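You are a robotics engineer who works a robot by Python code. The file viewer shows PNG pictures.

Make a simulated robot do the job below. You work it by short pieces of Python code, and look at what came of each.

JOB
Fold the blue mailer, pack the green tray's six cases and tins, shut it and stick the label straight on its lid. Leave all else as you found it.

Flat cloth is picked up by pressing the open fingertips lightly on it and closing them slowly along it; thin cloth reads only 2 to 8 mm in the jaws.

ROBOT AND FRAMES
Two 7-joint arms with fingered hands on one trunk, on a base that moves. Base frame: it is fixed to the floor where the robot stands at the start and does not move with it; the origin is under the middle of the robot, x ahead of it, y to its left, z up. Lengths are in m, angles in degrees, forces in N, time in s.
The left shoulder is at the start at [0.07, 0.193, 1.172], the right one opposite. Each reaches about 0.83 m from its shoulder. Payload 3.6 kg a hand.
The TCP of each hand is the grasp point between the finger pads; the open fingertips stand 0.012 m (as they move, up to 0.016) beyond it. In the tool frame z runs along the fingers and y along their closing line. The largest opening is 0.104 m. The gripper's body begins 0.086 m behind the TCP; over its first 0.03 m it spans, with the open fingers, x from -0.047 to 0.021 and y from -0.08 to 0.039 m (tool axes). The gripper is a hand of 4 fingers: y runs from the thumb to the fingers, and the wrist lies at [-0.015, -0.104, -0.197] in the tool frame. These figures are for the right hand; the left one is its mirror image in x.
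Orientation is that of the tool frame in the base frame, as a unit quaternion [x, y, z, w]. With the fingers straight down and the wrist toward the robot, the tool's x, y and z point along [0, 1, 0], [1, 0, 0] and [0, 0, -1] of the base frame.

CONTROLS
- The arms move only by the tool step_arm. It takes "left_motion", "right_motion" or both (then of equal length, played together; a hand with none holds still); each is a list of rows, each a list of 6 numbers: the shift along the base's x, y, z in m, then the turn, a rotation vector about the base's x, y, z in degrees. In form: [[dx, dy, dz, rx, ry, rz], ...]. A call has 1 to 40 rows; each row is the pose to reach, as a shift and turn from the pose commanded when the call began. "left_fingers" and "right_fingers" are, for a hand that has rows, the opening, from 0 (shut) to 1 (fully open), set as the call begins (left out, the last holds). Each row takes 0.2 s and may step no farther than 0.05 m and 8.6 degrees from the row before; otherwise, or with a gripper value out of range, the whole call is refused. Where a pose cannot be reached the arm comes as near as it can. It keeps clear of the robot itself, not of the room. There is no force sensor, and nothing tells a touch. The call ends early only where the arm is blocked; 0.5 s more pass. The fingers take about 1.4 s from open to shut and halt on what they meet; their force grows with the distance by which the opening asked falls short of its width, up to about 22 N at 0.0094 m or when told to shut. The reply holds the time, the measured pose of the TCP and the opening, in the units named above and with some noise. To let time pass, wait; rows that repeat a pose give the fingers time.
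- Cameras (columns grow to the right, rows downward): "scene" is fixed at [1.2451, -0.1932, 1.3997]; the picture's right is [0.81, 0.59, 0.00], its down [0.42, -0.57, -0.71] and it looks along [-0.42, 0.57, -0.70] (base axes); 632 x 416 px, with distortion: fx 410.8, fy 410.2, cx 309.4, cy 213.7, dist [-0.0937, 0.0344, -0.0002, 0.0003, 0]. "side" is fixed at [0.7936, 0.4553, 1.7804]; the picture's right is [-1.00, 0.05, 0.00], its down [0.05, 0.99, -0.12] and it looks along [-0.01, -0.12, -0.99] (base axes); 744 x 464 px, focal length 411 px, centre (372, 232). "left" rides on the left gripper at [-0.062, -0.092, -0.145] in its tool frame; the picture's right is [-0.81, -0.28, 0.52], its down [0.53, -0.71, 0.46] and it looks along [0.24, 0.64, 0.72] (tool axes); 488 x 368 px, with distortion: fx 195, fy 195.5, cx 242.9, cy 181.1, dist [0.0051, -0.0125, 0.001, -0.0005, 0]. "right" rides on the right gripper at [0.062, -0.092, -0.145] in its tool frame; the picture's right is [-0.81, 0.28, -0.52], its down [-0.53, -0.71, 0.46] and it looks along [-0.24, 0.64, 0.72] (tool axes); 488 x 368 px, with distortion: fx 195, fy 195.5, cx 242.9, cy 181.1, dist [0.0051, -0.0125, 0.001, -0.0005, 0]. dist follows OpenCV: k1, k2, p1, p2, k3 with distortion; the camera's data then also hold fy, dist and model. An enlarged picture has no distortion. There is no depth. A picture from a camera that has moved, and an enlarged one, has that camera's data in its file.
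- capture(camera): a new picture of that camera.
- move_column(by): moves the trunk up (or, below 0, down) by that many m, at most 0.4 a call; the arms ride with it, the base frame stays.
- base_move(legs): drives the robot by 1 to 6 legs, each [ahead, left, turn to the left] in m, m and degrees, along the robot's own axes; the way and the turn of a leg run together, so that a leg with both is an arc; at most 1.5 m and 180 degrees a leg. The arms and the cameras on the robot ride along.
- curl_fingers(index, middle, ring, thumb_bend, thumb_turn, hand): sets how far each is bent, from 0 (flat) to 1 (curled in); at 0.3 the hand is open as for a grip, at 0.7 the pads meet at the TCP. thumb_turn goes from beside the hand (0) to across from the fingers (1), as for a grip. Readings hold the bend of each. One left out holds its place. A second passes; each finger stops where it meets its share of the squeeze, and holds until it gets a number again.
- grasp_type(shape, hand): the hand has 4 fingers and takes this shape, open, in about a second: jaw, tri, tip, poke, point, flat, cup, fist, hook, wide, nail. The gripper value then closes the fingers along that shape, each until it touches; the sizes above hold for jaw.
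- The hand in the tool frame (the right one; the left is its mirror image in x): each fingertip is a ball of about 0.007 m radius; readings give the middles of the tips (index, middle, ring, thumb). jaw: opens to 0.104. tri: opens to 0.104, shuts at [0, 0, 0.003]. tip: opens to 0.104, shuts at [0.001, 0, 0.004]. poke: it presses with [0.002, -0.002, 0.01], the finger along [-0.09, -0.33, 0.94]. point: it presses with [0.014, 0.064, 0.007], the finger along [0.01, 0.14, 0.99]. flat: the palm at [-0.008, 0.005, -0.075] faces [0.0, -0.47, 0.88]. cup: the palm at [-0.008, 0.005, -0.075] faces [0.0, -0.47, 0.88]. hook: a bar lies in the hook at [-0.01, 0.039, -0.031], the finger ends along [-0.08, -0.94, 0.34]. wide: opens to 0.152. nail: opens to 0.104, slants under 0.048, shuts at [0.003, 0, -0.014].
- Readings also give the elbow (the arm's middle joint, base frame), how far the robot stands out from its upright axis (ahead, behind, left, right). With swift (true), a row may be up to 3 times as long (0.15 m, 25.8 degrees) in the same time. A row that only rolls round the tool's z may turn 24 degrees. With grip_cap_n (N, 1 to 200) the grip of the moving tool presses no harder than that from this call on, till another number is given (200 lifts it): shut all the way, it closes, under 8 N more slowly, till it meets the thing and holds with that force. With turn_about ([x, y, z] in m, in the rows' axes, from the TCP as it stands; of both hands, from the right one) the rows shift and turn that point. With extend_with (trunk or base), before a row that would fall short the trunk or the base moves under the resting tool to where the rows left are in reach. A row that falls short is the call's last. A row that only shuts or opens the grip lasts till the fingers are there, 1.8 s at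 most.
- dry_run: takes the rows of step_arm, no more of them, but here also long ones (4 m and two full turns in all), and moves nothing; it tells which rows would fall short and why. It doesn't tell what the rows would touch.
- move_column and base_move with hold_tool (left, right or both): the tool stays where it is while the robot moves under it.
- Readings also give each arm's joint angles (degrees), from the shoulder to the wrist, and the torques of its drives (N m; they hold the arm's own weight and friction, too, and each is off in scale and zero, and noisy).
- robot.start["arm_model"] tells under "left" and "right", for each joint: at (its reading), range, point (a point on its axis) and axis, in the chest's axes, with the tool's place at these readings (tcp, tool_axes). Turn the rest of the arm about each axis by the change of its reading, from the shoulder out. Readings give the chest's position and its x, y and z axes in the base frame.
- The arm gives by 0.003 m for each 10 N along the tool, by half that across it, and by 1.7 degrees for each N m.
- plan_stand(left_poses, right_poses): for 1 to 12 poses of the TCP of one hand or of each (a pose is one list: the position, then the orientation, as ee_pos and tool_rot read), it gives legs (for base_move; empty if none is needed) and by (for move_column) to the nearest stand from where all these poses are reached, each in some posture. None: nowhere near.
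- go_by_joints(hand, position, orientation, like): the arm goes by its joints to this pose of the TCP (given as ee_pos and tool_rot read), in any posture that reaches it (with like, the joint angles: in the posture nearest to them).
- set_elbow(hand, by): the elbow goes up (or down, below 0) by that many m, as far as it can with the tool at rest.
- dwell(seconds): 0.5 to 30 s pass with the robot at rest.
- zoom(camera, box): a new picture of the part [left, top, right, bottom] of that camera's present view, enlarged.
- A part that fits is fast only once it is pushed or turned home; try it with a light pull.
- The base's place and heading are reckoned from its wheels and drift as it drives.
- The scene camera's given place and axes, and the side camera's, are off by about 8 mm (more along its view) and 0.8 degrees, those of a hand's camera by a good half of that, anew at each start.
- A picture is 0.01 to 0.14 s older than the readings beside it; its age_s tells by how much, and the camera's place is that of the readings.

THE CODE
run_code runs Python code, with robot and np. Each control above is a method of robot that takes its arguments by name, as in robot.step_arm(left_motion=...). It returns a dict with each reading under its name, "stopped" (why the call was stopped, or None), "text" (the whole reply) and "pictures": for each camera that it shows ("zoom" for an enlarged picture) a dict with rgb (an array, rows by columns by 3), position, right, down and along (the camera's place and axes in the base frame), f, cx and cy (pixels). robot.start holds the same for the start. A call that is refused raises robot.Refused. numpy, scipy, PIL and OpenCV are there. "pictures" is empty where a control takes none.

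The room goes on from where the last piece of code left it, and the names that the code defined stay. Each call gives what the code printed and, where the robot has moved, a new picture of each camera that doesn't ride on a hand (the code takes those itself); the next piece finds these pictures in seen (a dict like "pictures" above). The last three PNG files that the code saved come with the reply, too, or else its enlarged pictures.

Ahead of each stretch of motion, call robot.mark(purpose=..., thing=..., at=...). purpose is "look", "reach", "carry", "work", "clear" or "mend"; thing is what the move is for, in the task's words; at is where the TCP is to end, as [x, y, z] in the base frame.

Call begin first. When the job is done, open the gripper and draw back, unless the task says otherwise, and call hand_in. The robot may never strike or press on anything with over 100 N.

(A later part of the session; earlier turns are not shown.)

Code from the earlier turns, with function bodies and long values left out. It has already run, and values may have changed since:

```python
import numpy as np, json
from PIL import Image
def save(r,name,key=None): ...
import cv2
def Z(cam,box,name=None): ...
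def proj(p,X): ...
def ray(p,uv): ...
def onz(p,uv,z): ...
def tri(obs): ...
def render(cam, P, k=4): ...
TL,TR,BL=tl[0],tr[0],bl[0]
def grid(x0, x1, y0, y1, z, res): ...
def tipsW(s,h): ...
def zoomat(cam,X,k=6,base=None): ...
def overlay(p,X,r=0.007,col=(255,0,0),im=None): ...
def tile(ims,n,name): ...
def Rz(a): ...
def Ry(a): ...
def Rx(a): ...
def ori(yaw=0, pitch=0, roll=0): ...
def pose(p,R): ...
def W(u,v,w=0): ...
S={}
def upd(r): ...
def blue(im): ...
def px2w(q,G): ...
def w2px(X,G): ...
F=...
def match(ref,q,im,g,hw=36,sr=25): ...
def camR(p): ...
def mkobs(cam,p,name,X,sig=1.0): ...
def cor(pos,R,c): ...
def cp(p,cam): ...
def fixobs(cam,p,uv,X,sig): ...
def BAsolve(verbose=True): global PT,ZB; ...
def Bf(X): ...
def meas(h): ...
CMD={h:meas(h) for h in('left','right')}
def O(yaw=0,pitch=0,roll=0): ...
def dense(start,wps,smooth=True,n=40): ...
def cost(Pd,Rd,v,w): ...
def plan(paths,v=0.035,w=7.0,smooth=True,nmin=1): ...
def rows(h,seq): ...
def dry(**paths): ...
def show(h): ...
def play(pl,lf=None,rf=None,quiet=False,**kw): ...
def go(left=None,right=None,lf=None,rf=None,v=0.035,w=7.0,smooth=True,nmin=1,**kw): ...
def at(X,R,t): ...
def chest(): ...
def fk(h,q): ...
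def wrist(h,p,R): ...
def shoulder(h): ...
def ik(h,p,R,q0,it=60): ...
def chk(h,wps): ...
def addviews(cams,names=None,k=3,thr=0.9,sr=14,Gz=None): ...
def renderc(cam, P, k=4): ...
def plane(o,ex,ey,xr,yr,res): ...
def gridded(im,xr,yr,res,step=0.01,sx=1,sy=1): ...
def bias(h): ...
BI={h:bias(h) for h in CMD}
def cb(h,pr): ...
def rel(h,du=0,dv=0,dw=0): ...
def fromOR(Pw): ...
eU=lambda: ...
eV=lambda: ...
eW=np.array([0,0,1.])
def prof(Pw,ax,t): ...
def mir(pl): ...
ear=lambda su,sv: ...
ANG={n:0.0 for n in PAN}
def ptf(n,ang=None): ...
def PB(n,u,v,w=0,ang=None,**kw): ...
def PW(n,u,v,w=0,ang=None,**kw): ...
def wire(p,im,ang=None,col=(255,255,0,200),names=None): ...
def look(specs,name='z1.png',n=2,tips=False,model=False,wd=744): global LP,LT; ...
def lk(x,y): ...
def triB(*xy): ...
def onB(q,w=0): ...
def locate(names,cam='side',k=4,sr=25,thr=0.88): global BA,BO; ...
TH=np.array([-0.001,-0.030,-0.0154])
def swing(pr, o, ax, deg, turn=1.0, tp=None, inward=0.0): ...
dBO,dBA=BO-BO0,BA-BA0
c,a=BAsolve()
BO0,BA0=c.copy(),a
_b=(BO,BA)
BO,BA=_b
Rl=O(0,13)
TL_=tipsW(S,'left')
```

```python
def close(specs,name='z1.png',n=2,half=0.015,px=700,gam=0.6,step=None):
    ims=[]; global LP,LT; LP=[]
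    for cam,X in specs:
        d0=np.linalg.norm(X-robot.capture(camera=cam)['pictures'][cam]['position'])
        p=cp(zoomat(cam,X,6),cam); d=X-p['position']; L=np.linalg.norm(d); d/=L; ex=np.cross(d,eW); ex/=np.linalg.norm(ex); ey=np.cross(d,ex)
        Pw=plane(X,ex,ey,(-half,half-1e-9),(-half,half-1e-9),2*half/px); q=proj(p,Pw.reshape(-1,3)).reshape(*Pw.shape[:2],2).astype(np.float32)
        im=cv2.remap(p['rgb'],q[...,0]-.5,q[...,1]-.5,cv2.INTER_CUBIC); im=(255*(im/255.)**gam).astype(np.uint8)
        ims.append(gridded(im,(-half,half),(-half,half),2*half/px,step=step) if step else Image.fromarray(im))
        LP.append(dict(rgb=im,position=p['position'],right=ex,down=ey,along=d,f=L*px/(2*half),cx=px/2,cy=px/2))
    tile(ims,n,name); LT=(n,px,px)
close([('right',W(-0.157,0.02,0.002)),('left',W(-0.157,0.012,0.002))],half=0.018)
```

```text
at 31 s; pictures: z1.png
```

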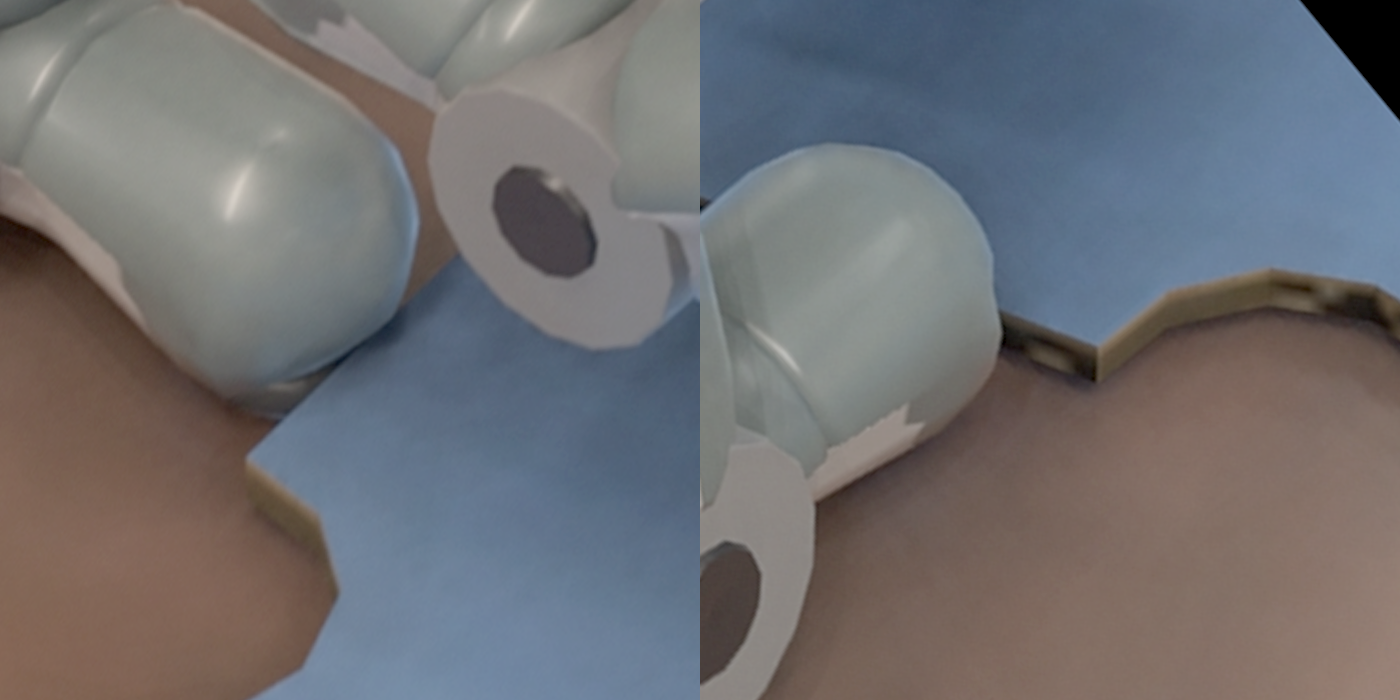

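```python
robot.mark(purpose='work',thing='blue mailer, front wall',at=W(-0.12,0.025,0.03).tolist())
o=W(-0.0762,0,-0.0013); c0=CMD['left']
NE=c0[1].T@(W(-0.157,0.025,0.0)-meas('left')[0]); print(NE)
play({'left':[swing(c0,o,eV(),d,0,NE,0.00012*d) for d in (2.5,5,7.5,10)]})
ANG['F']=11
close([('right',PW('F',-157,20)),('left',PW('F',-157,12))],half=0.022)
```

```text
[-0.0006 -0.0255 -0.0075]
left tcp [-123.8   26.7   10.9] err [ 1.   1.2 -0.3] 0.2 deg open 0.0123 tips [[-148.6, 21.4, 44.1], [-138.4, 36.0, 56.2], [-142.9, 51.4, 64.0], [-155.9, 26.0, 18.9]] 
   q [31.2, 24.0, -51.7, 121.8, -23.7, -75.5, 56.8] tau [5.62, -0.2, 2.06, 6.63, -0.67, 0.38, 0.01] elbow [-437.  276.  139.]
at 32 s; pictures: scene, side, z1.png
```

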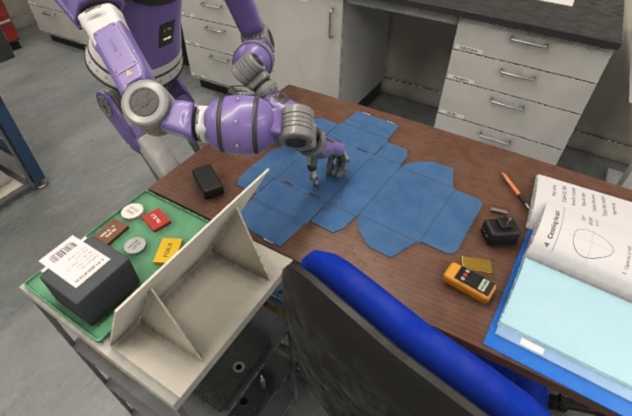

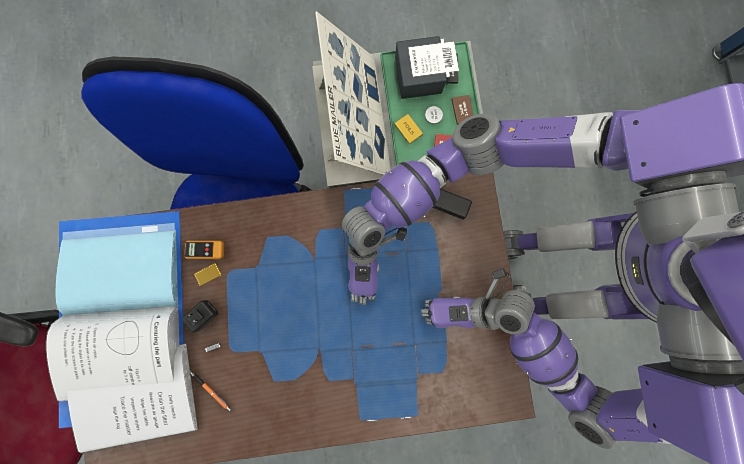

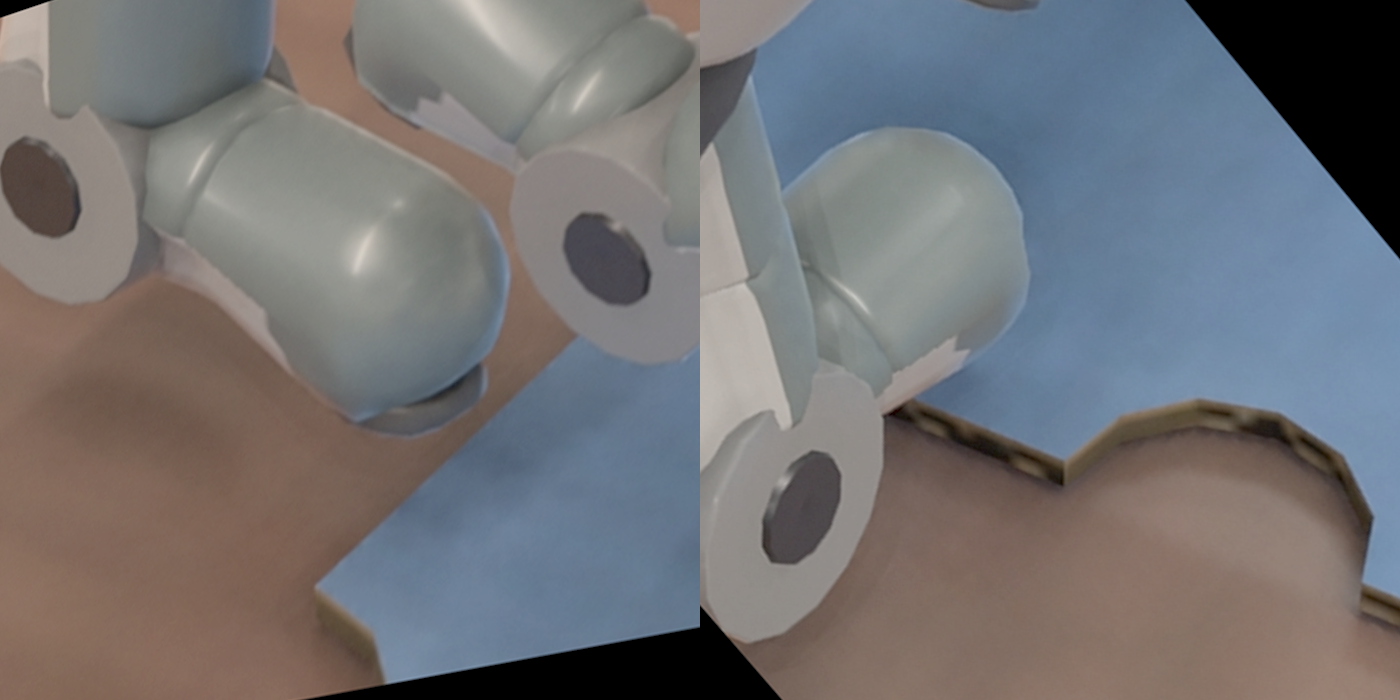

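```python
ANG['F']=0.8
robot.mark(purpose='mend',thing='blue mailer, front wall',at=W(-0.14,0.02,0.02).tolist())
TJ=np.array([0,-0.030,0.003])
go(left=[cb('left',at(W(-0.170,0.022,0.022),O(0,-8),TJ))],v=0.02,w=7)
upd(robot.curl_fingers(thumb_bend=0.5,index=0.95,hand='left')); upd(robot.dwell(seconds=0.5)); print(S['left_fingertips'],S['left_bend']); show('left')
im=locate([n for n in F if not n.startswith('earF')],sr=20)
TL_=tipsW(S,'left')
close([('right',TL_[3]),('left',TL_[3])],half=0.035,step=0.005)
```

```text
left tcp [-138.1   21.4   22. ] err [ 1.8 -0.1  1.2] 0.2 deg open 0.0123 tips [[-149.4, 16.2, 61.9], [-135.7, 30.8, 69.5], [-137.1, 46.2, 78.4], [-165.2, 20.7, 40.9]] 
   q [39.4, 18.4, -45.4, 121.1, 0.1, -95.5, 47.2] tau [7.49, -1.02, 2.1, 6.08, -0.49, 0.34, 0.08] elbow [-388.  249.  140.]
[[-0.0049, -0.0126, -0.05], [0.0094, -0.004, -0.0474], [0.0248, -0.0066, -0.056], [0.0134, -0.0302, 0.0007]] [0.95, 0.93, 0.95, 0.43, 1.0]
left tcp [-138.2   21.    22.1] err [ 1.6 -0.5  1.3] 0.3 deg open 0.0408 tips [[-144.0, 16.0, 73.3], [-135.8, 30.3, 69.6], [-137.2, 45.7, 78.5], [-168.3, 34.4, 25.5]] 
   q [39.4, 18.4, -45.5, 121.1, 0.0, -95.5, 47.2] tau [7.15, -0.67, 2.39, 6.34, -0.41, 0.4, 0.03] elbow [-387.  249.  137.]
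20 pts shift [ 2.3 -0. ] turn -0.75 res 0.3
at 35 s; pictures: scene, side, z1.png
```

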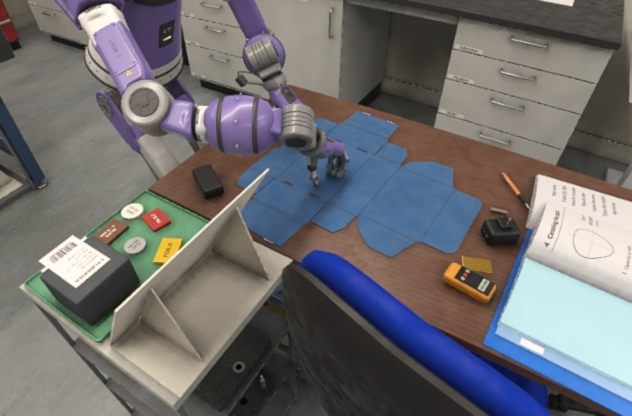

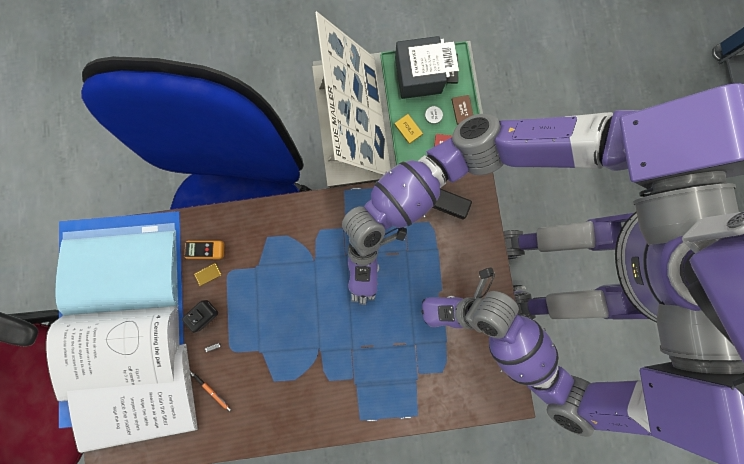

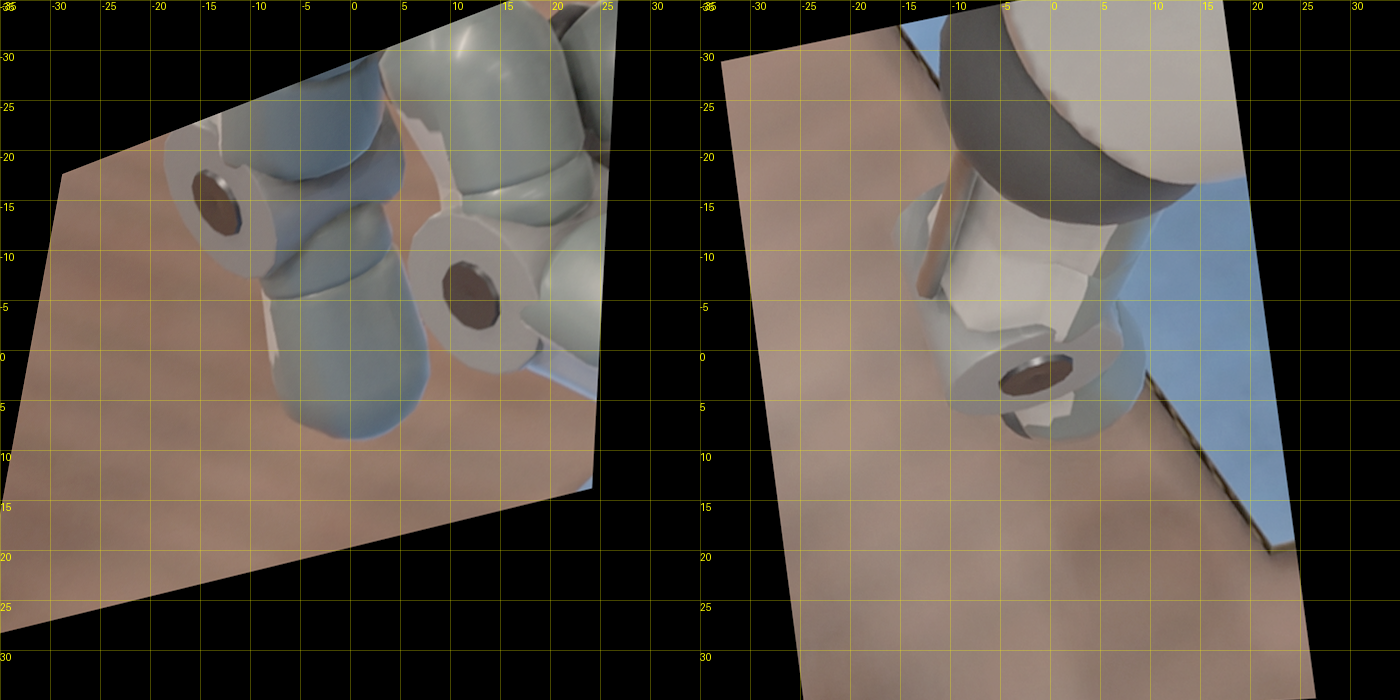

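```python
TJ=np.array(S['left_fingertips'][3]); BI['left']=np.array([0.001,-0.0003,0.0008])
robot.mark(purpose='work',thing='blue mailer, front wall',at=W(-0.13,-0.035,0.01).tolist())
go(left=[cb('left',at(W(-0.171,-0.02,0.012),O(0,-8),TJ)),cb('left',at(W(-0.170,-0.025,0.0052),O(0,-8),TJ))],v=0.015)
go(left=[cb('left',at(W(-0.1595,-0.025,0.0052),O(0,-8),TJ))],v=0.004)
close([('right',W(-0.157,-0.025,0.003)),('left',W(-0.157,-0.03,0.003))],half=0.022)
```

```text
left tcp [-141.   -38.1    3.4] err [-0.  -0.   2.5] 0.2 deg open 0.0424 tips [[-146.6, -43.0, 54.6], [-138.4, -28.8, 50.9], [-139.8, -13.4, 59.8], [-173.3, -22.8, 7.0]] 
   q [40.9, 10.1, -51.0, 112.5, -5.7, -93.9, 48.9] tau [6.75, -2.73, 1.53, 5.76, -0.14, 0.31, 0.03] elbow [-383.  196.  129.]
left tcp [-129.8  -38.9    1.8] err [ 0.7 -0.9  0.9] 0.2 deg open 0.0428 tips [[-135.3, -44.0, 53.0], [-127.2, -29.7, 49.3], [-128.5, -14.3, 58.2], [-162.8, -21.8, 6.2]] 
   q [42.2, 9.5, -50.1, 110.4, -4.7, -93.1, 48.2] tau [7.72, -2.17, 2.38, 5.56, -0.59, 0.41, -0.03] elbow [-379.  195.  130.]
at 38 s; pictures: scene, side, z1.png
```

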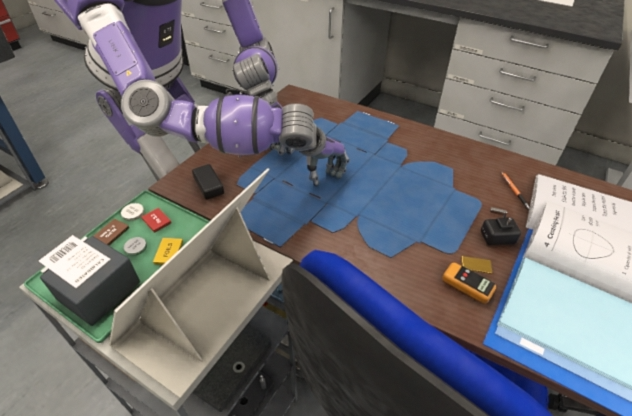

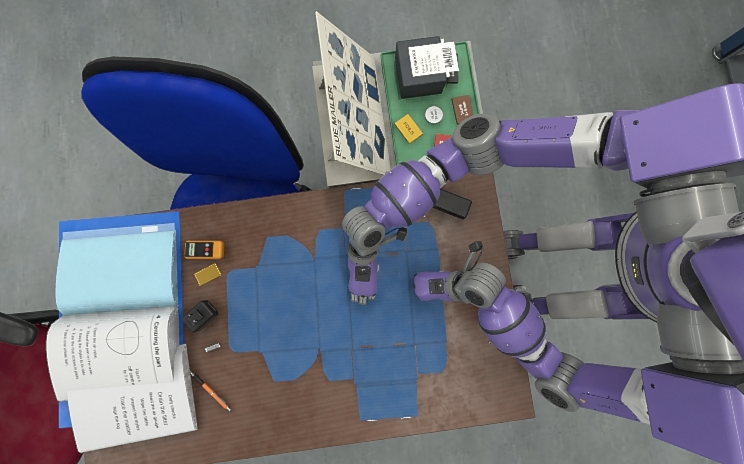

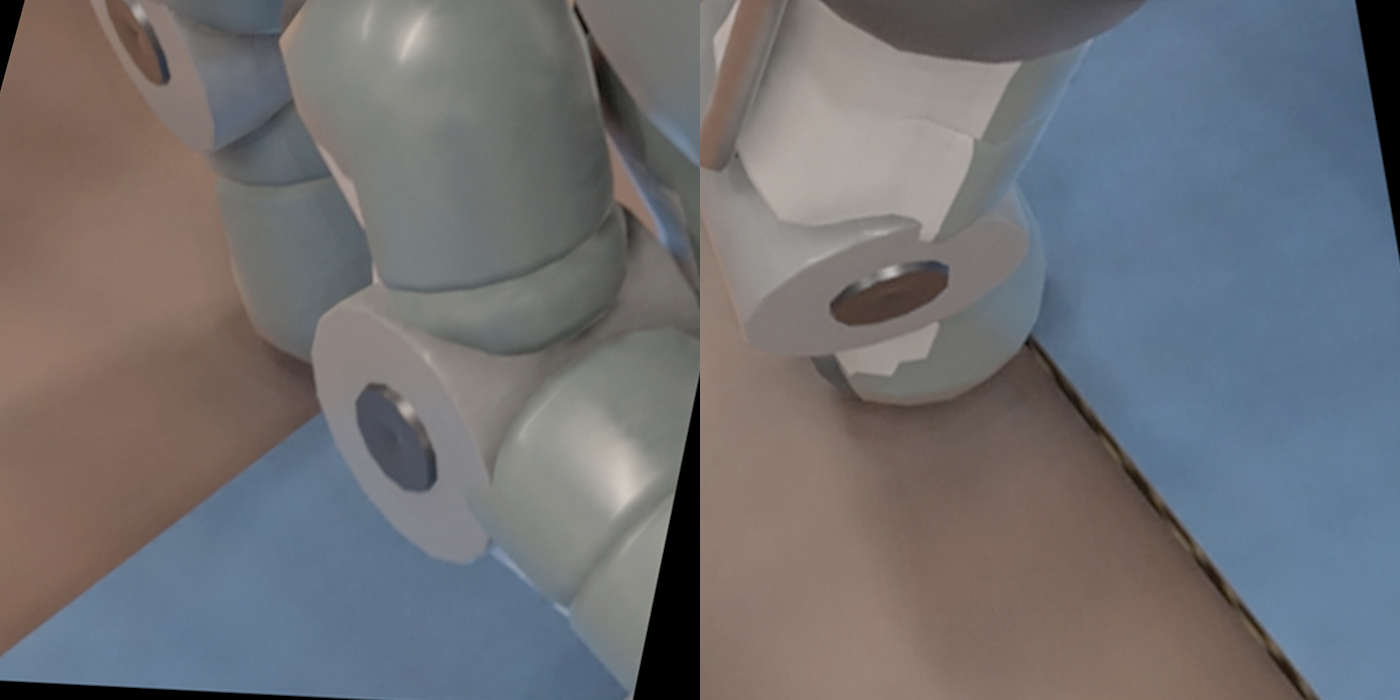

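```python
X0=CMD['left'][0]+CMD['left'][1]@TJ
go(left=[rel('left',0.0025,0,0)])
X0=CMD['left'][0]+CMD['left'][1]@TJ
seq=[at(X0+eU()*0.0012*f+eW*(0.0015*min(1,f*5)+0.0035*f),O(0,-8+40*f),TJ) for f in np.linspace(0,1,11)[1:]]
print(robot.dry_run(left_motion=rows('left',seq))['text'][:200])
play({'left':seq})
close([('right',W(-0.157,-0.025,0.008)),('left',W(-0.157,-0.03,0.008))],half=0.025)
```

```text
left tcp [-128.9  -38.     2.3] err [-0.9  0.1  1.4] 0.2 deg open 0.0431 tips [[-134.4, -43.0, 53.5], [-126.2, -28.7, 49.8], [-127.6, -13.3, 58.7], [-161.7, -20.3, 6.3]] 
   q [42.3, 9.4, -50.0, 110.1, -4.5, -93.0, 48.1] tau [7.67, -1.93, 2.37, 4.81, -0.66, 0.54, -0.01] elbow [-376.  195.  131.]
every row is in reach
left fingertips at the last pose, as now bent (base frame): [[0.624, 0.465, 0.804], [0.632, 0.479, 0.806], [0.624, 0.495, 0.812], [0.632, 0.488, 0.751]]
left tcp [-131.3  -37.4   26.4] err [0.3 0.7 0.4] 0.5 deg open 0.0422 tips [[-168.2, -42.3, 62.4], [-159.5, -28.0, 64.7], [-166.2, -12.6, 70.7], [-159.0, -20.8, 10.3]] 
   q [30.9, 19.0, -65.5, 114.6, -53.3, -71.2, 72.8] tau [5.06, -1.37, 2.12, 7.03, -1.42, 0.37, 0.04] elbow [-447.  240.  129.]
at 41 s; pictures: scene, side, z1.png
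```

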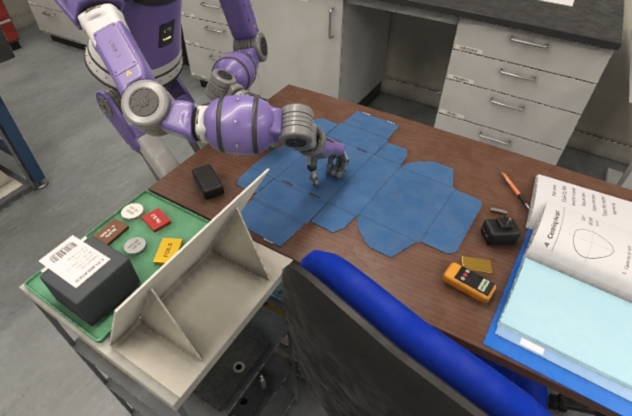

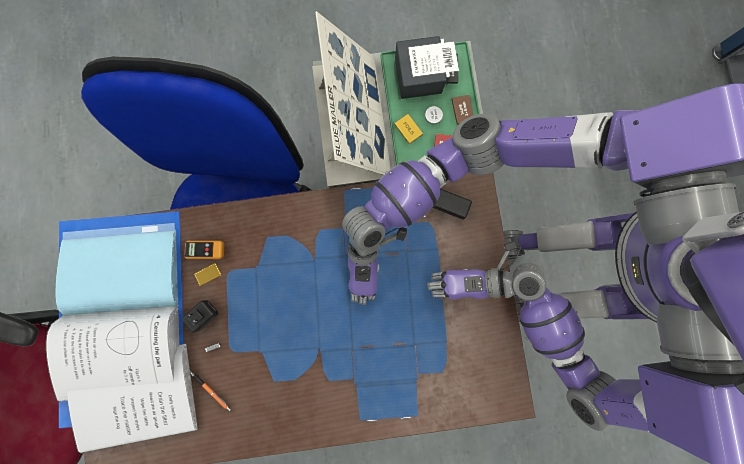

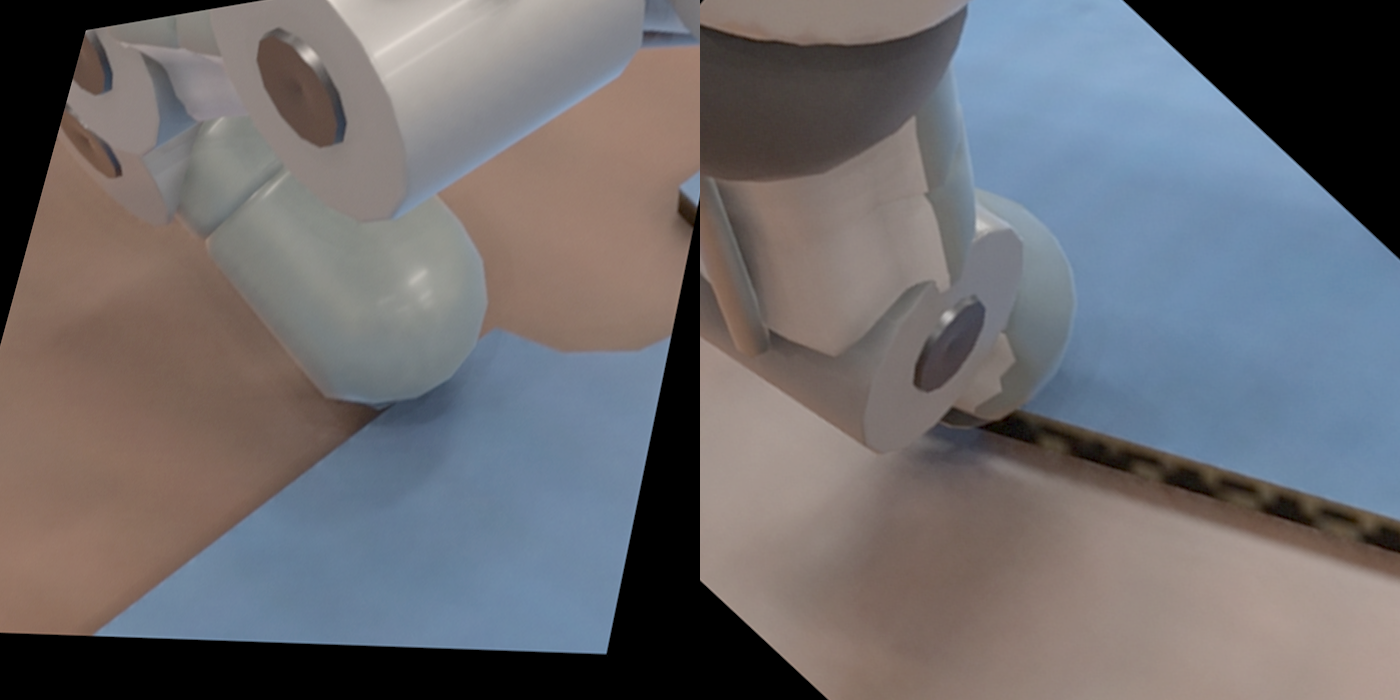

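```python
im=locate([n for n in F if not n.startswith('earF')],sr=20)
xr=(-0.56,0.36); yr=(-0.52,0.38)
gridded(renderc('side',plane(BO-[0,0,0.0025],-eV(),-eU(),xr,yr,0.0007),3),xr,yr,0.0007,step=0.05,sx=-1,sy=-1).save('z1.png'); print(BO,BA)
```

```text
20 pts shift [0. 0.] turn -0.01 res 0.1
[0.7909 0.5117 0.7419] 1.3125968326200315
at 41 s; pictures: z1.png
```

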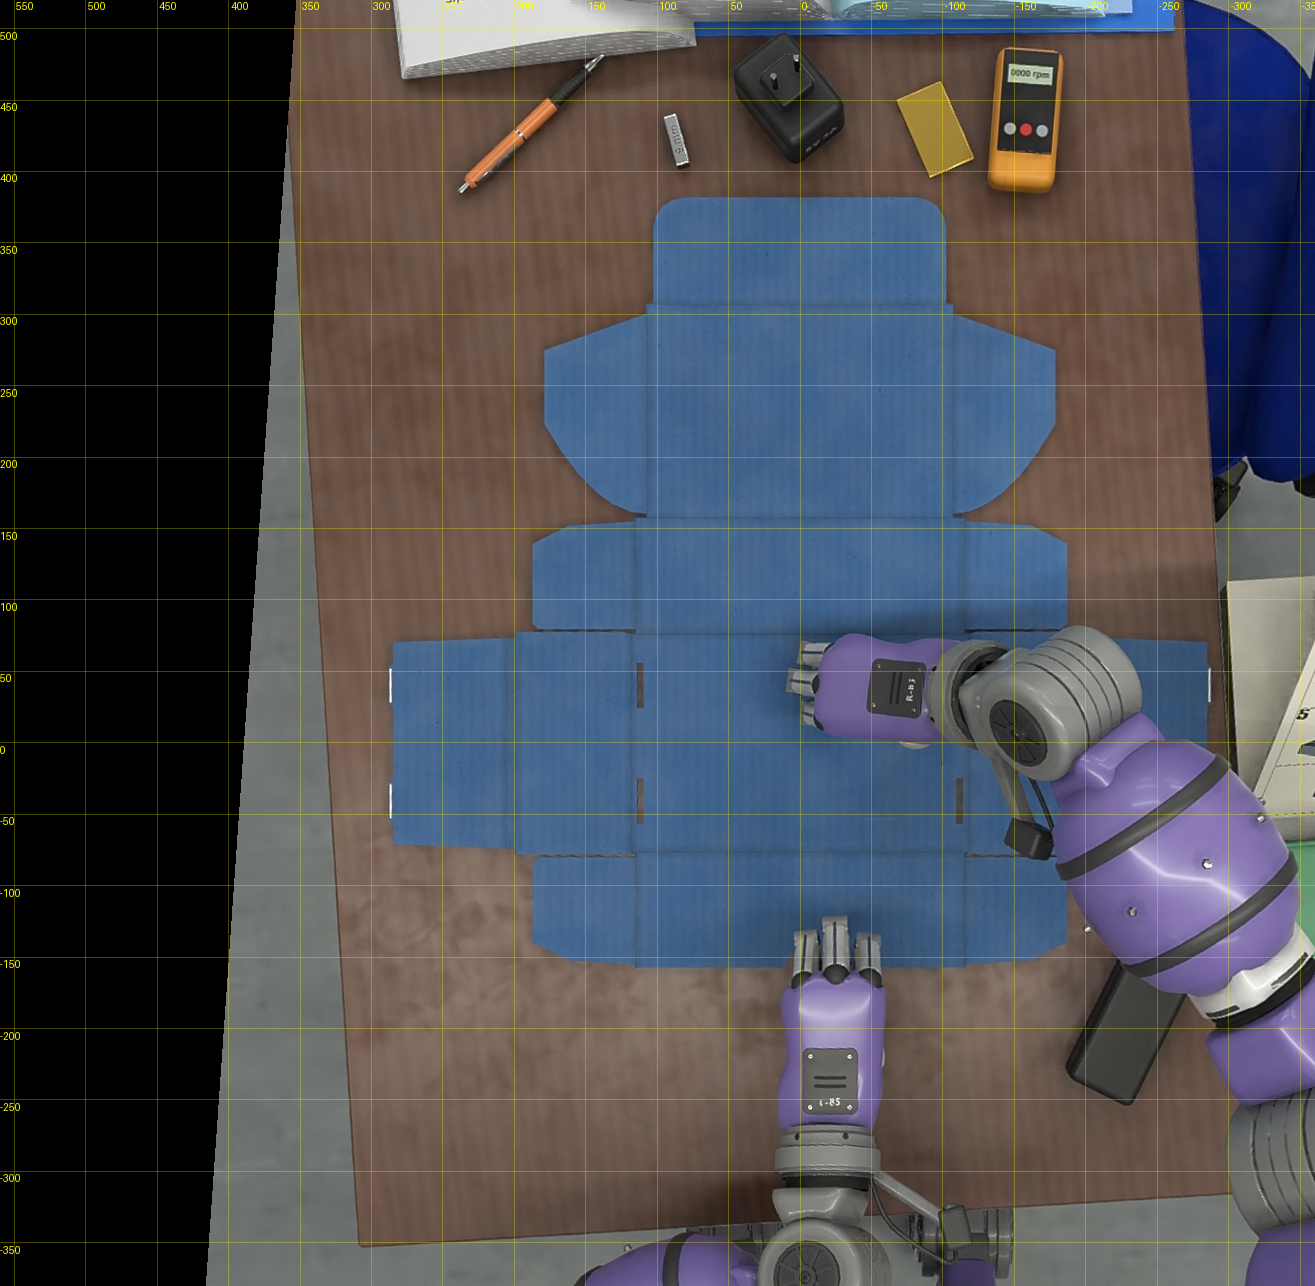

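```python
robot.mark(purpose='reach',thing='blue mailer, base',at=W(0.045,-0.025,0.009).tolist())
BI['right']=np.array([-0.002,0.0,-0.0005])
go(right=[rel('right',0,0,0.016)],left=[rel('left',-0.008,0,0.015)],v=0.016)
go(right=[cb('right',(W(0.042,-0.025,0.028),O(85,0)))],left=[cb('left',at(W(-0.19,0.16,0.04),O(0,30),TJ))],rf=1.0,v=0.04)
go(right=[cb('right',(W(0.042,-0.025,0.0085),O(85,0)))],v=0.007)
TR_=tipsW(S,'right'); print(S['right_fingertips'])
look([('scene',TR_[[1,3]],5),('left',TR_[[1,3]],4)])
```

```text
left tcp [-138.   -37.8   41.1] err [1.5 0.3 0.1] 0.2 deg open 0.0405 tips [[-175.1, -42.7, 76.9], [-166.4, -28.4, 79.2], [-173.2, -13.0, 85.2], [-161.7, -20.9, 27.4]] 
   q [30.1, 19.0, -65.6, 117.9, -53.5, -73.0, 70.3] tau [3.58, -1.24, 1.11, 7.22, -0.99, 0.31, 0.11] elbow [-450.  240.  128.]
right tcp [ 23.9 -53.6  23.7] err [-1.7 -1.7  1.4] 0.3 deg open 0.0413 tips [[21.7, -25.7, 19.1], [38.7, -27.6, 19.9], [55.0, -28.8, 23.2], [20.0, -82.3, 20.2]] 
   q [76.1, 21.7, -53.7, 68.1, 76.8, -65.4, -53.1] tau [14.71, 0.28, 6.71, 5.09, 0.31, 0.32, 0.01] elbow [-222. -308.  244.]
left tcp [-165.   146.6   55.9] err [ 0.2 -0.3  1. ] 0.2 deg open 0.0405 tips [[-201.0, 141.7, 92.8], [-192.3, 156.0, 94.9], [-198.8, 171.4, 101.0], [-189.0, 163.5, 42.9]] 
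   q [21.0, 57.4, -54.2, 135.7, -45.3, -63.2, 87.8] tau [3.23, 5.64, 2.68, 6.09, -0.97, -0.04, 0.02] elbow [-486.  411.  239.]
right tcp [ 43.3 -24.9  29.1] err [-0.7  0.1  0.6] 0.3 deg open 0.0976 tips [[41.7, 28.6, 25.1], [59.5, 33.4, 24.9], [76.6, 31.9, 29.3], [37.5, -84.2, 28.1]] 
   q [80.2, 14.9, -54.0, 58.1, 77.6, -66.4, -57.7] tau [15.39, 0.21, 5.96, 5.96, 0.28, 0.41, 0.06] elbow [-203. -271.  254.]
right tcp [ 43.8 -22.6  11.2] err [-0.2  2.5  2.2] 0.3 deg open 0.0972 tips [[42.1, 31.0, 7.4], [59.9, 35.8, 7.2], [76.9, 34.4, 11.7], [38.1, -81.8, 10.0]] 
   q [79.2, 13.7, -53.8, 54.8, 77.8, -64.9, -60.7] tau [13.77, -0.71, 4.8, 4.61, 0.07, 0.26, -0.03] elbow [-203. -261.  251.]
[[0.0066, 0.0532, 0.0039], [-0.0107, 0.0596, 0.0041], [-0.0278, 0.0597, -0.0003], [0.0003, -0.0595, 0.0011]]
at 45 s; pictures: scene, side, z1.png
```

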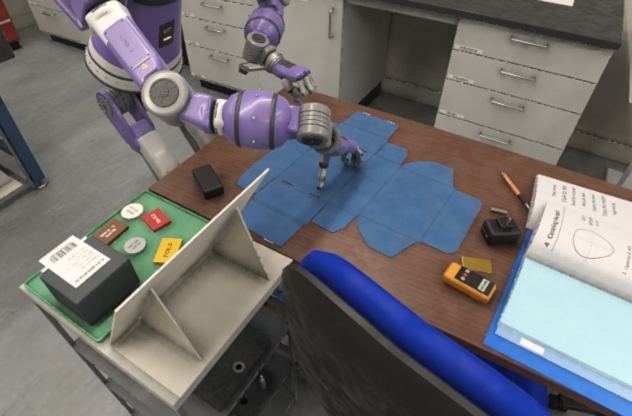

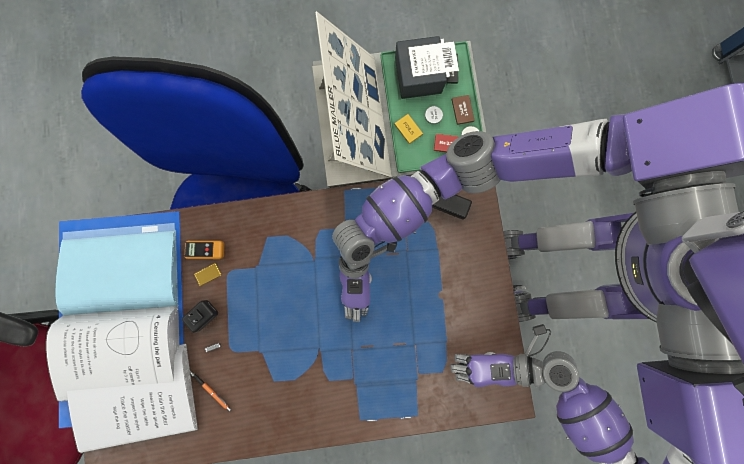

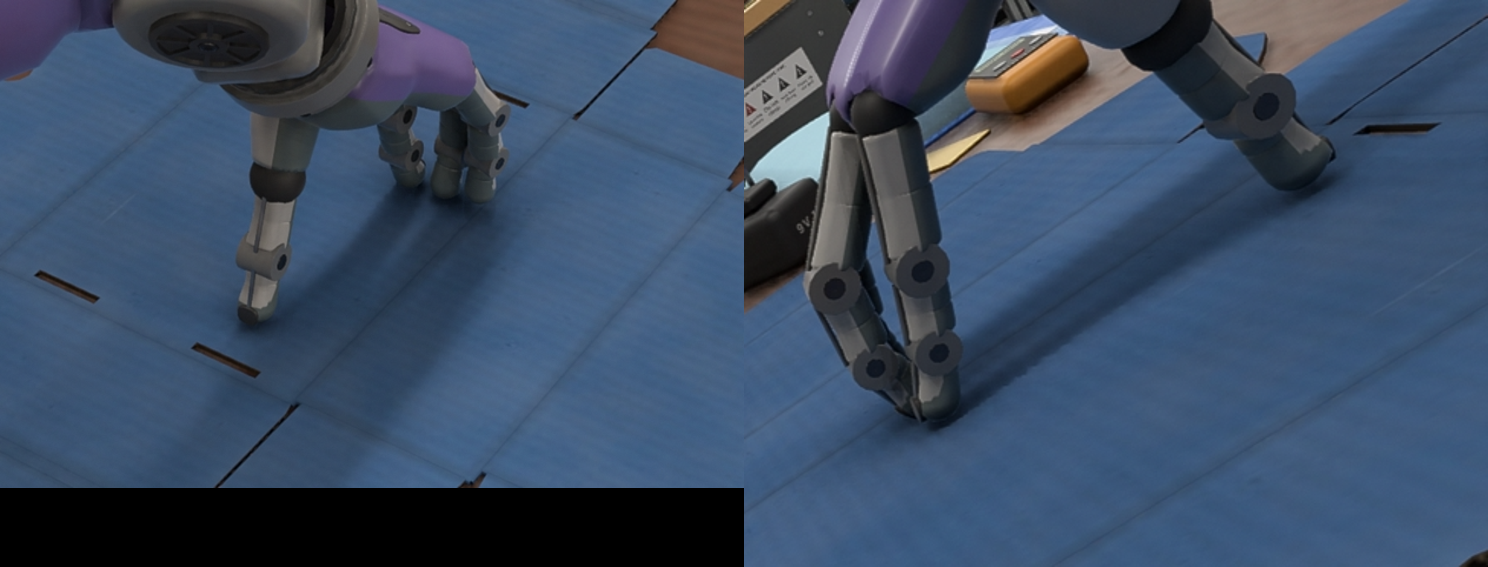

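```python
c0=(CMD['right'][0]-[0,0,0.0022],O(85,1.3))
D=Rz(BA)@np.array([-0.13,0.212,0]); piv=BO.copy()
def dragpose(f):
    Rr=Rz(3.6*f); return (piv+Rr@(c0[0]-piv)+D*f,Rr@c0[1])
robot.mark(purpose='carry',thing='blue mailer, to the desk edge',at=dragpose(1)[0].tolist())
play({'right':[c0]})
go(right=[dragpose(0.3)],left=[rel('left',-0.04,0.06,0)],v=0.015)
BO1,BA1=BO.copy(),BA; BO=BO1+D*0.3; BA=BA1+3.6*0.3
look([('side',W(0.1,0,0),1.6),('scene',W(0.1,0,0),1.6)],model=True)
```

```text
right tcp [ 43.6 -24.1  10.7] err [-0.4  0.9  3.9] 0.5 deg open 0.0972 tips [[41.9, 29.5, 8.0], [59.8, 34.3, 8.1], [76.8, 32.7, 12.6], [37.3, -83.5, 8.1]] 
   q [78.4, 14.1, -53.0, 54.9, 78.7, -64.1, -62.1] tau [13.39, -0.22, 4.35, 4.87, -0.19, 0.15, 0.01] elbow [-206. -266.  246.]
left tcp [-203.   207.    54.2] err [ 2.2  0.  -0.7] 0.5 deg open 0.0405 tips [[-239.2, 202.4, 91.0], [-230.3, 216.6, 93.1], [-236.8, 232.1, 99.2], [-226.9, 224.0, 41.2]] 
   q [10.2, 72.3, -51.5, 136.7, -55.1, -61.2, 105.7] tau [2.45, 7.34, 2.59, 5.48, -0.76, -0.34, 0.02] elbow [-502.  452.  311.]
right tcp [ 7.6 40.2  9.9] err [2.2 0.8 3.1] 0.7 deg open 0.0937 tips [[6.3, 97.8, 8.4], [23.0, 98.8, 7.4], [40.0, 97.5, 11.9], [2.9, -17.2, 7.4]] 
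   q [76.4, 11.0, -57.9, 62.7, 73.5, -60.6, -51.2] tau [10.68, -2.64, 3.2, 4.47, 0.13, -0.27, 0.08] elbow [-215. -246.  235.]
at 48 s; pictures: scene, side, z1.png
```

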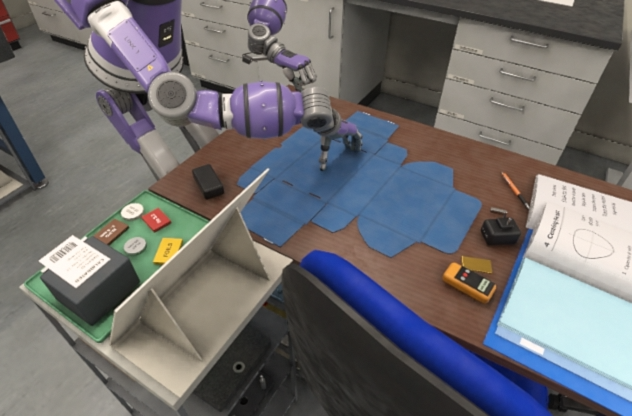

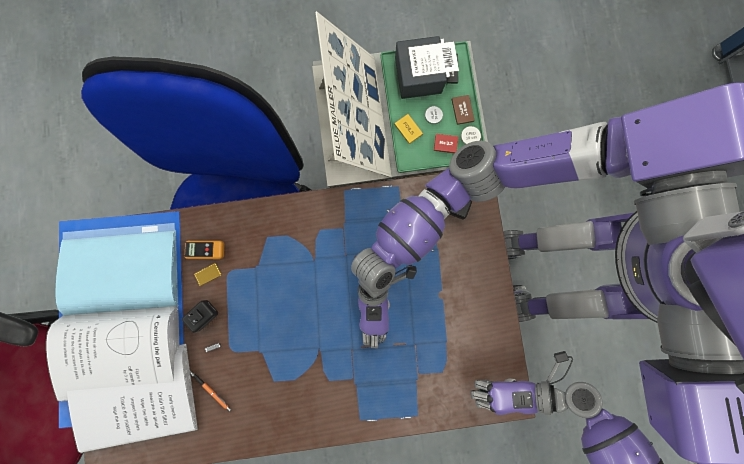

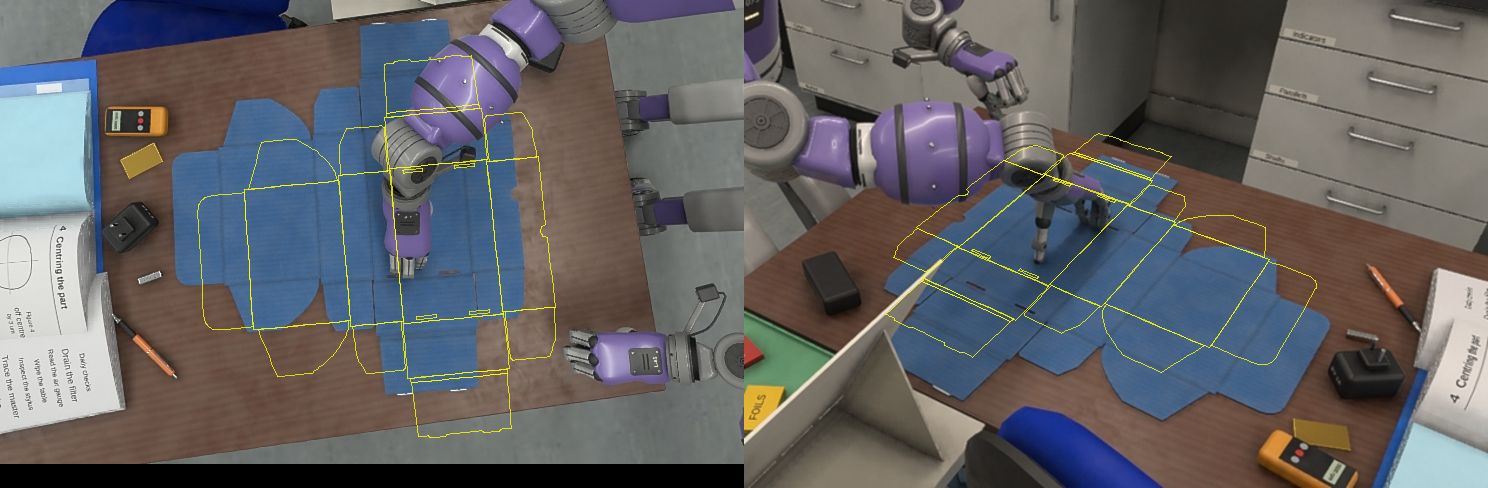

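```python
BO,BA=BO1.copy(),BA1
im=locate([n for n in F if not n.startswith('earF')],sr=20)
TRj=np.array([0.0003,-0.0595,0.0015]); TJ=np.array(S['left_fingertips'][3]); print(TJ)
Rr,Rl=O(-10,6),O(-20,3)
RW=[rel('right',0,0,0.02),at(W(0.04,-0.13,0.04),O(30,4),TRj),at(W(0.092,-0.201,0.022),Rr,TRj),at(W(0.092,-0.201,0.010),Rr,TRj)]
LW=[at(W(-0.05,0.22,0.05),O(-15,12),TJ),at(W(0.092,0.203,0.024),Rl,TJ),at(W(0.092,0.203,0.010),Rl,TJ)]
chk('right',RW); chk('left',LW)
print('board',Bf(TL),Bf(BL))
print(robot.dry_run(**{h+'_motion':rows(h,s) for h,s in plan({'left':LW,'right':RW},0.04,8).items()})['text'][:300])
```

```text
20 pts shift [-0.  0.] turn -0.00 res 0.1
[ 0.0169 -0.0273 -0.0009]
right [ 5. 39. 27.] d 0.539 q [ 78.  12. -58.  64.  74. -63. -50.] e 0.0000 elbow [-211. -253.  243.] wrist [ 13. -70. 221.]
right [  91. -101.   46.] d 0.499 q [ 71.  26. -49.  79.  40. -54.  10.] e 0.0000 elbow [-244. -333.  231.] wrist [  -3. -172.  235.]
right [ 150. -212.   30.] d 0.531 q [ 69.  22. -40.  68.  12. -59.  44.] e 0.0000 elbow [-242. -316.  225.] wrist [  25. -205.  215.]
right [ 150. -212.   18.] d 0.536 q [ 69.  22. -40.  66.  11. -57.  44.] e 0.0000 elbow [-243. -312.  222.] wrist [  25. -205.  203.]
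left [-28. 197.  55.] d 0.382 q [ 60.  62. -60. 113.  23. -40.  50.] e 0.0000 elbow [-379.  428.  295.] wrist [-162.  248.  226.]
left [112. 178.  25.] d 0.533 q [ 84.  36. -72.  67.  59. -38.  11.] e 0.0000 elbow [-251.  333.  291.] wrist [ 10. 231. 216.]
left [112. 178.  11.] d 0.539 q [ 83.  35. -72.  65.  60. -36.  10.] e 0.0000 elbow [-251.  327.  285.] wrist [ 10. 231. 202.]
board [ 0.0624 -0.3054  0.2196] [-0.0685 -0.3197  0.0089]
every row is in reach
left fingertips at the last pose, as now bent (base frame): [[0.884, 0.692, 0.802], [0.896, 0.703, 0.799], [0.898, 0.719, 0.808], [0.878, 0.716, 0.752]]
right fingertips at the last pose, as now bent (base frame): [[1.003, 0.301, 0.763], [1.001, 0.284, 0.762], [0.999, 0.267, 0.
at 55 s; pictures: scene, side, 487_zoom.png, 488_zoom.png, 489_zoom.png
```

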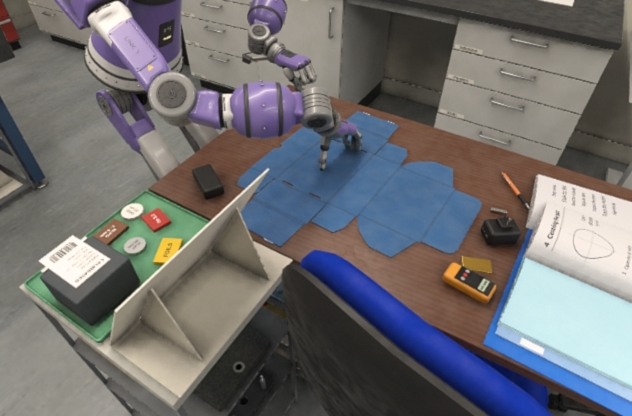

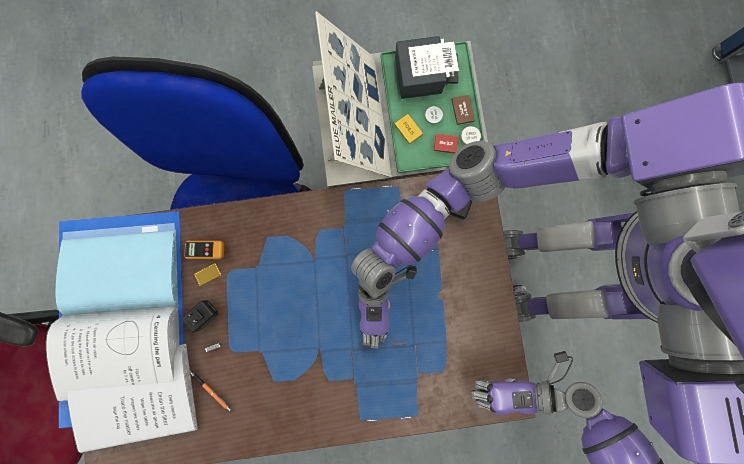

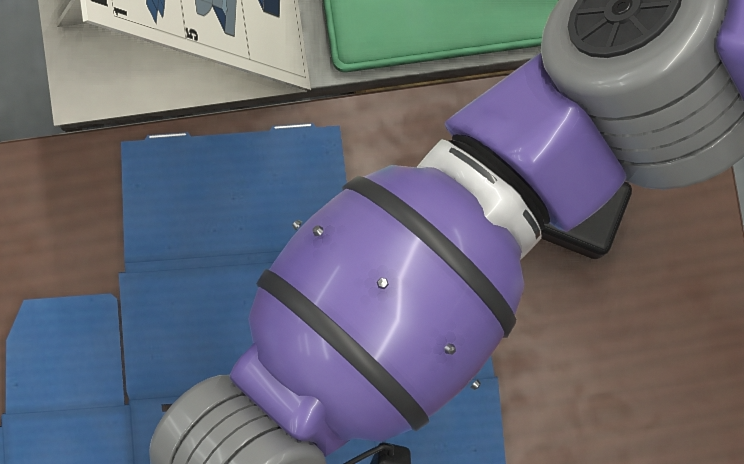

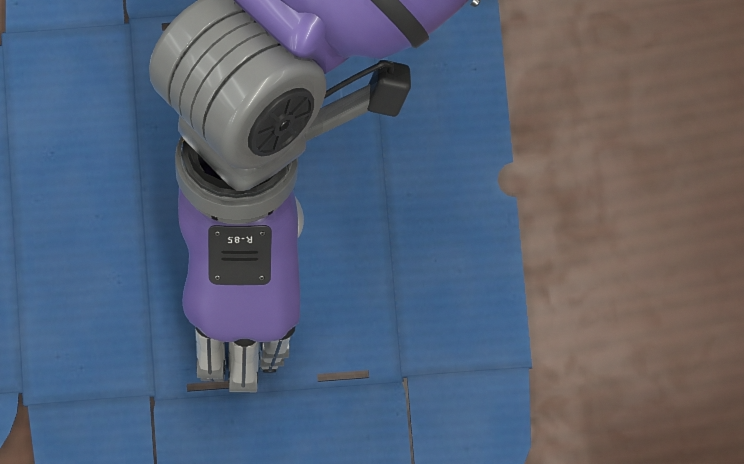

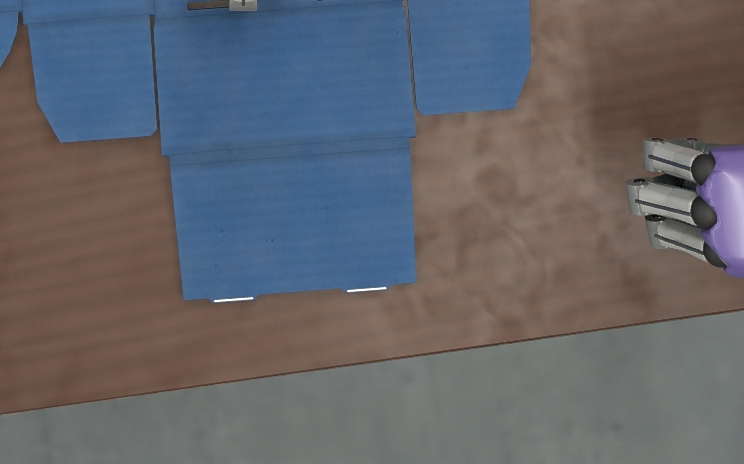

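```python
robot.mark(purpose='reach',thing='blue mailer, inner corners behind the side wings',at=RW[-1][0].tolist())
BI['left']=np.array([0.001,0,0.0005]); BI['right']=np.array([-0.001,-0.0005,0.0])
go(left=[cb('left',w) for w in LW],right=[cb('right',w) for w in RW],v=0.035,w=7.5)
TL_=tipsW(S,'left'); TR_=tipsW(S,'right')
look([('left',TL_[3],3),('right',TR_[3],3)],model=True,tips=True)
```

```text
left tcp [111.1 179.7   8.6] err [ 0.3  1.9 -1.4] 0.3 deg open 0.0405 tips [[95.1, 180.5, 57.8], [108.2, 190.9, 55.7], [110.7, 206.5, 64.1], [91.4, 205.0, 8.0]] 
   q [82.0, 35.5, -69.6, 65.2, 58.8, -36.7, 8.7] tau [14.0, 2.29, 5.91, 3.11, -0.02, 0.73, 0.11] elbow [-252.  328.  280.]
right tcp [ 150.7 -210.9   16.9] err [-0.4  0.2 -0.8] 0.0 deg open 0.1023 tips [[208.2, -215.0, 19.9], [207.7, -231.8, 19.1], [204.3, -248.6, 23.5], [93.8, -200.3, 8.8]] 
   q [68.6, 21.3, -39.2, 66.4, 10.9, -57.4, 43.3] tau [14.49, 1.78, 4.82, 6.12, -0.64, 0.64, 0.06] elbow [-242. -313.  219.]
at 59 s; pictures: scene, side, z1.png
```

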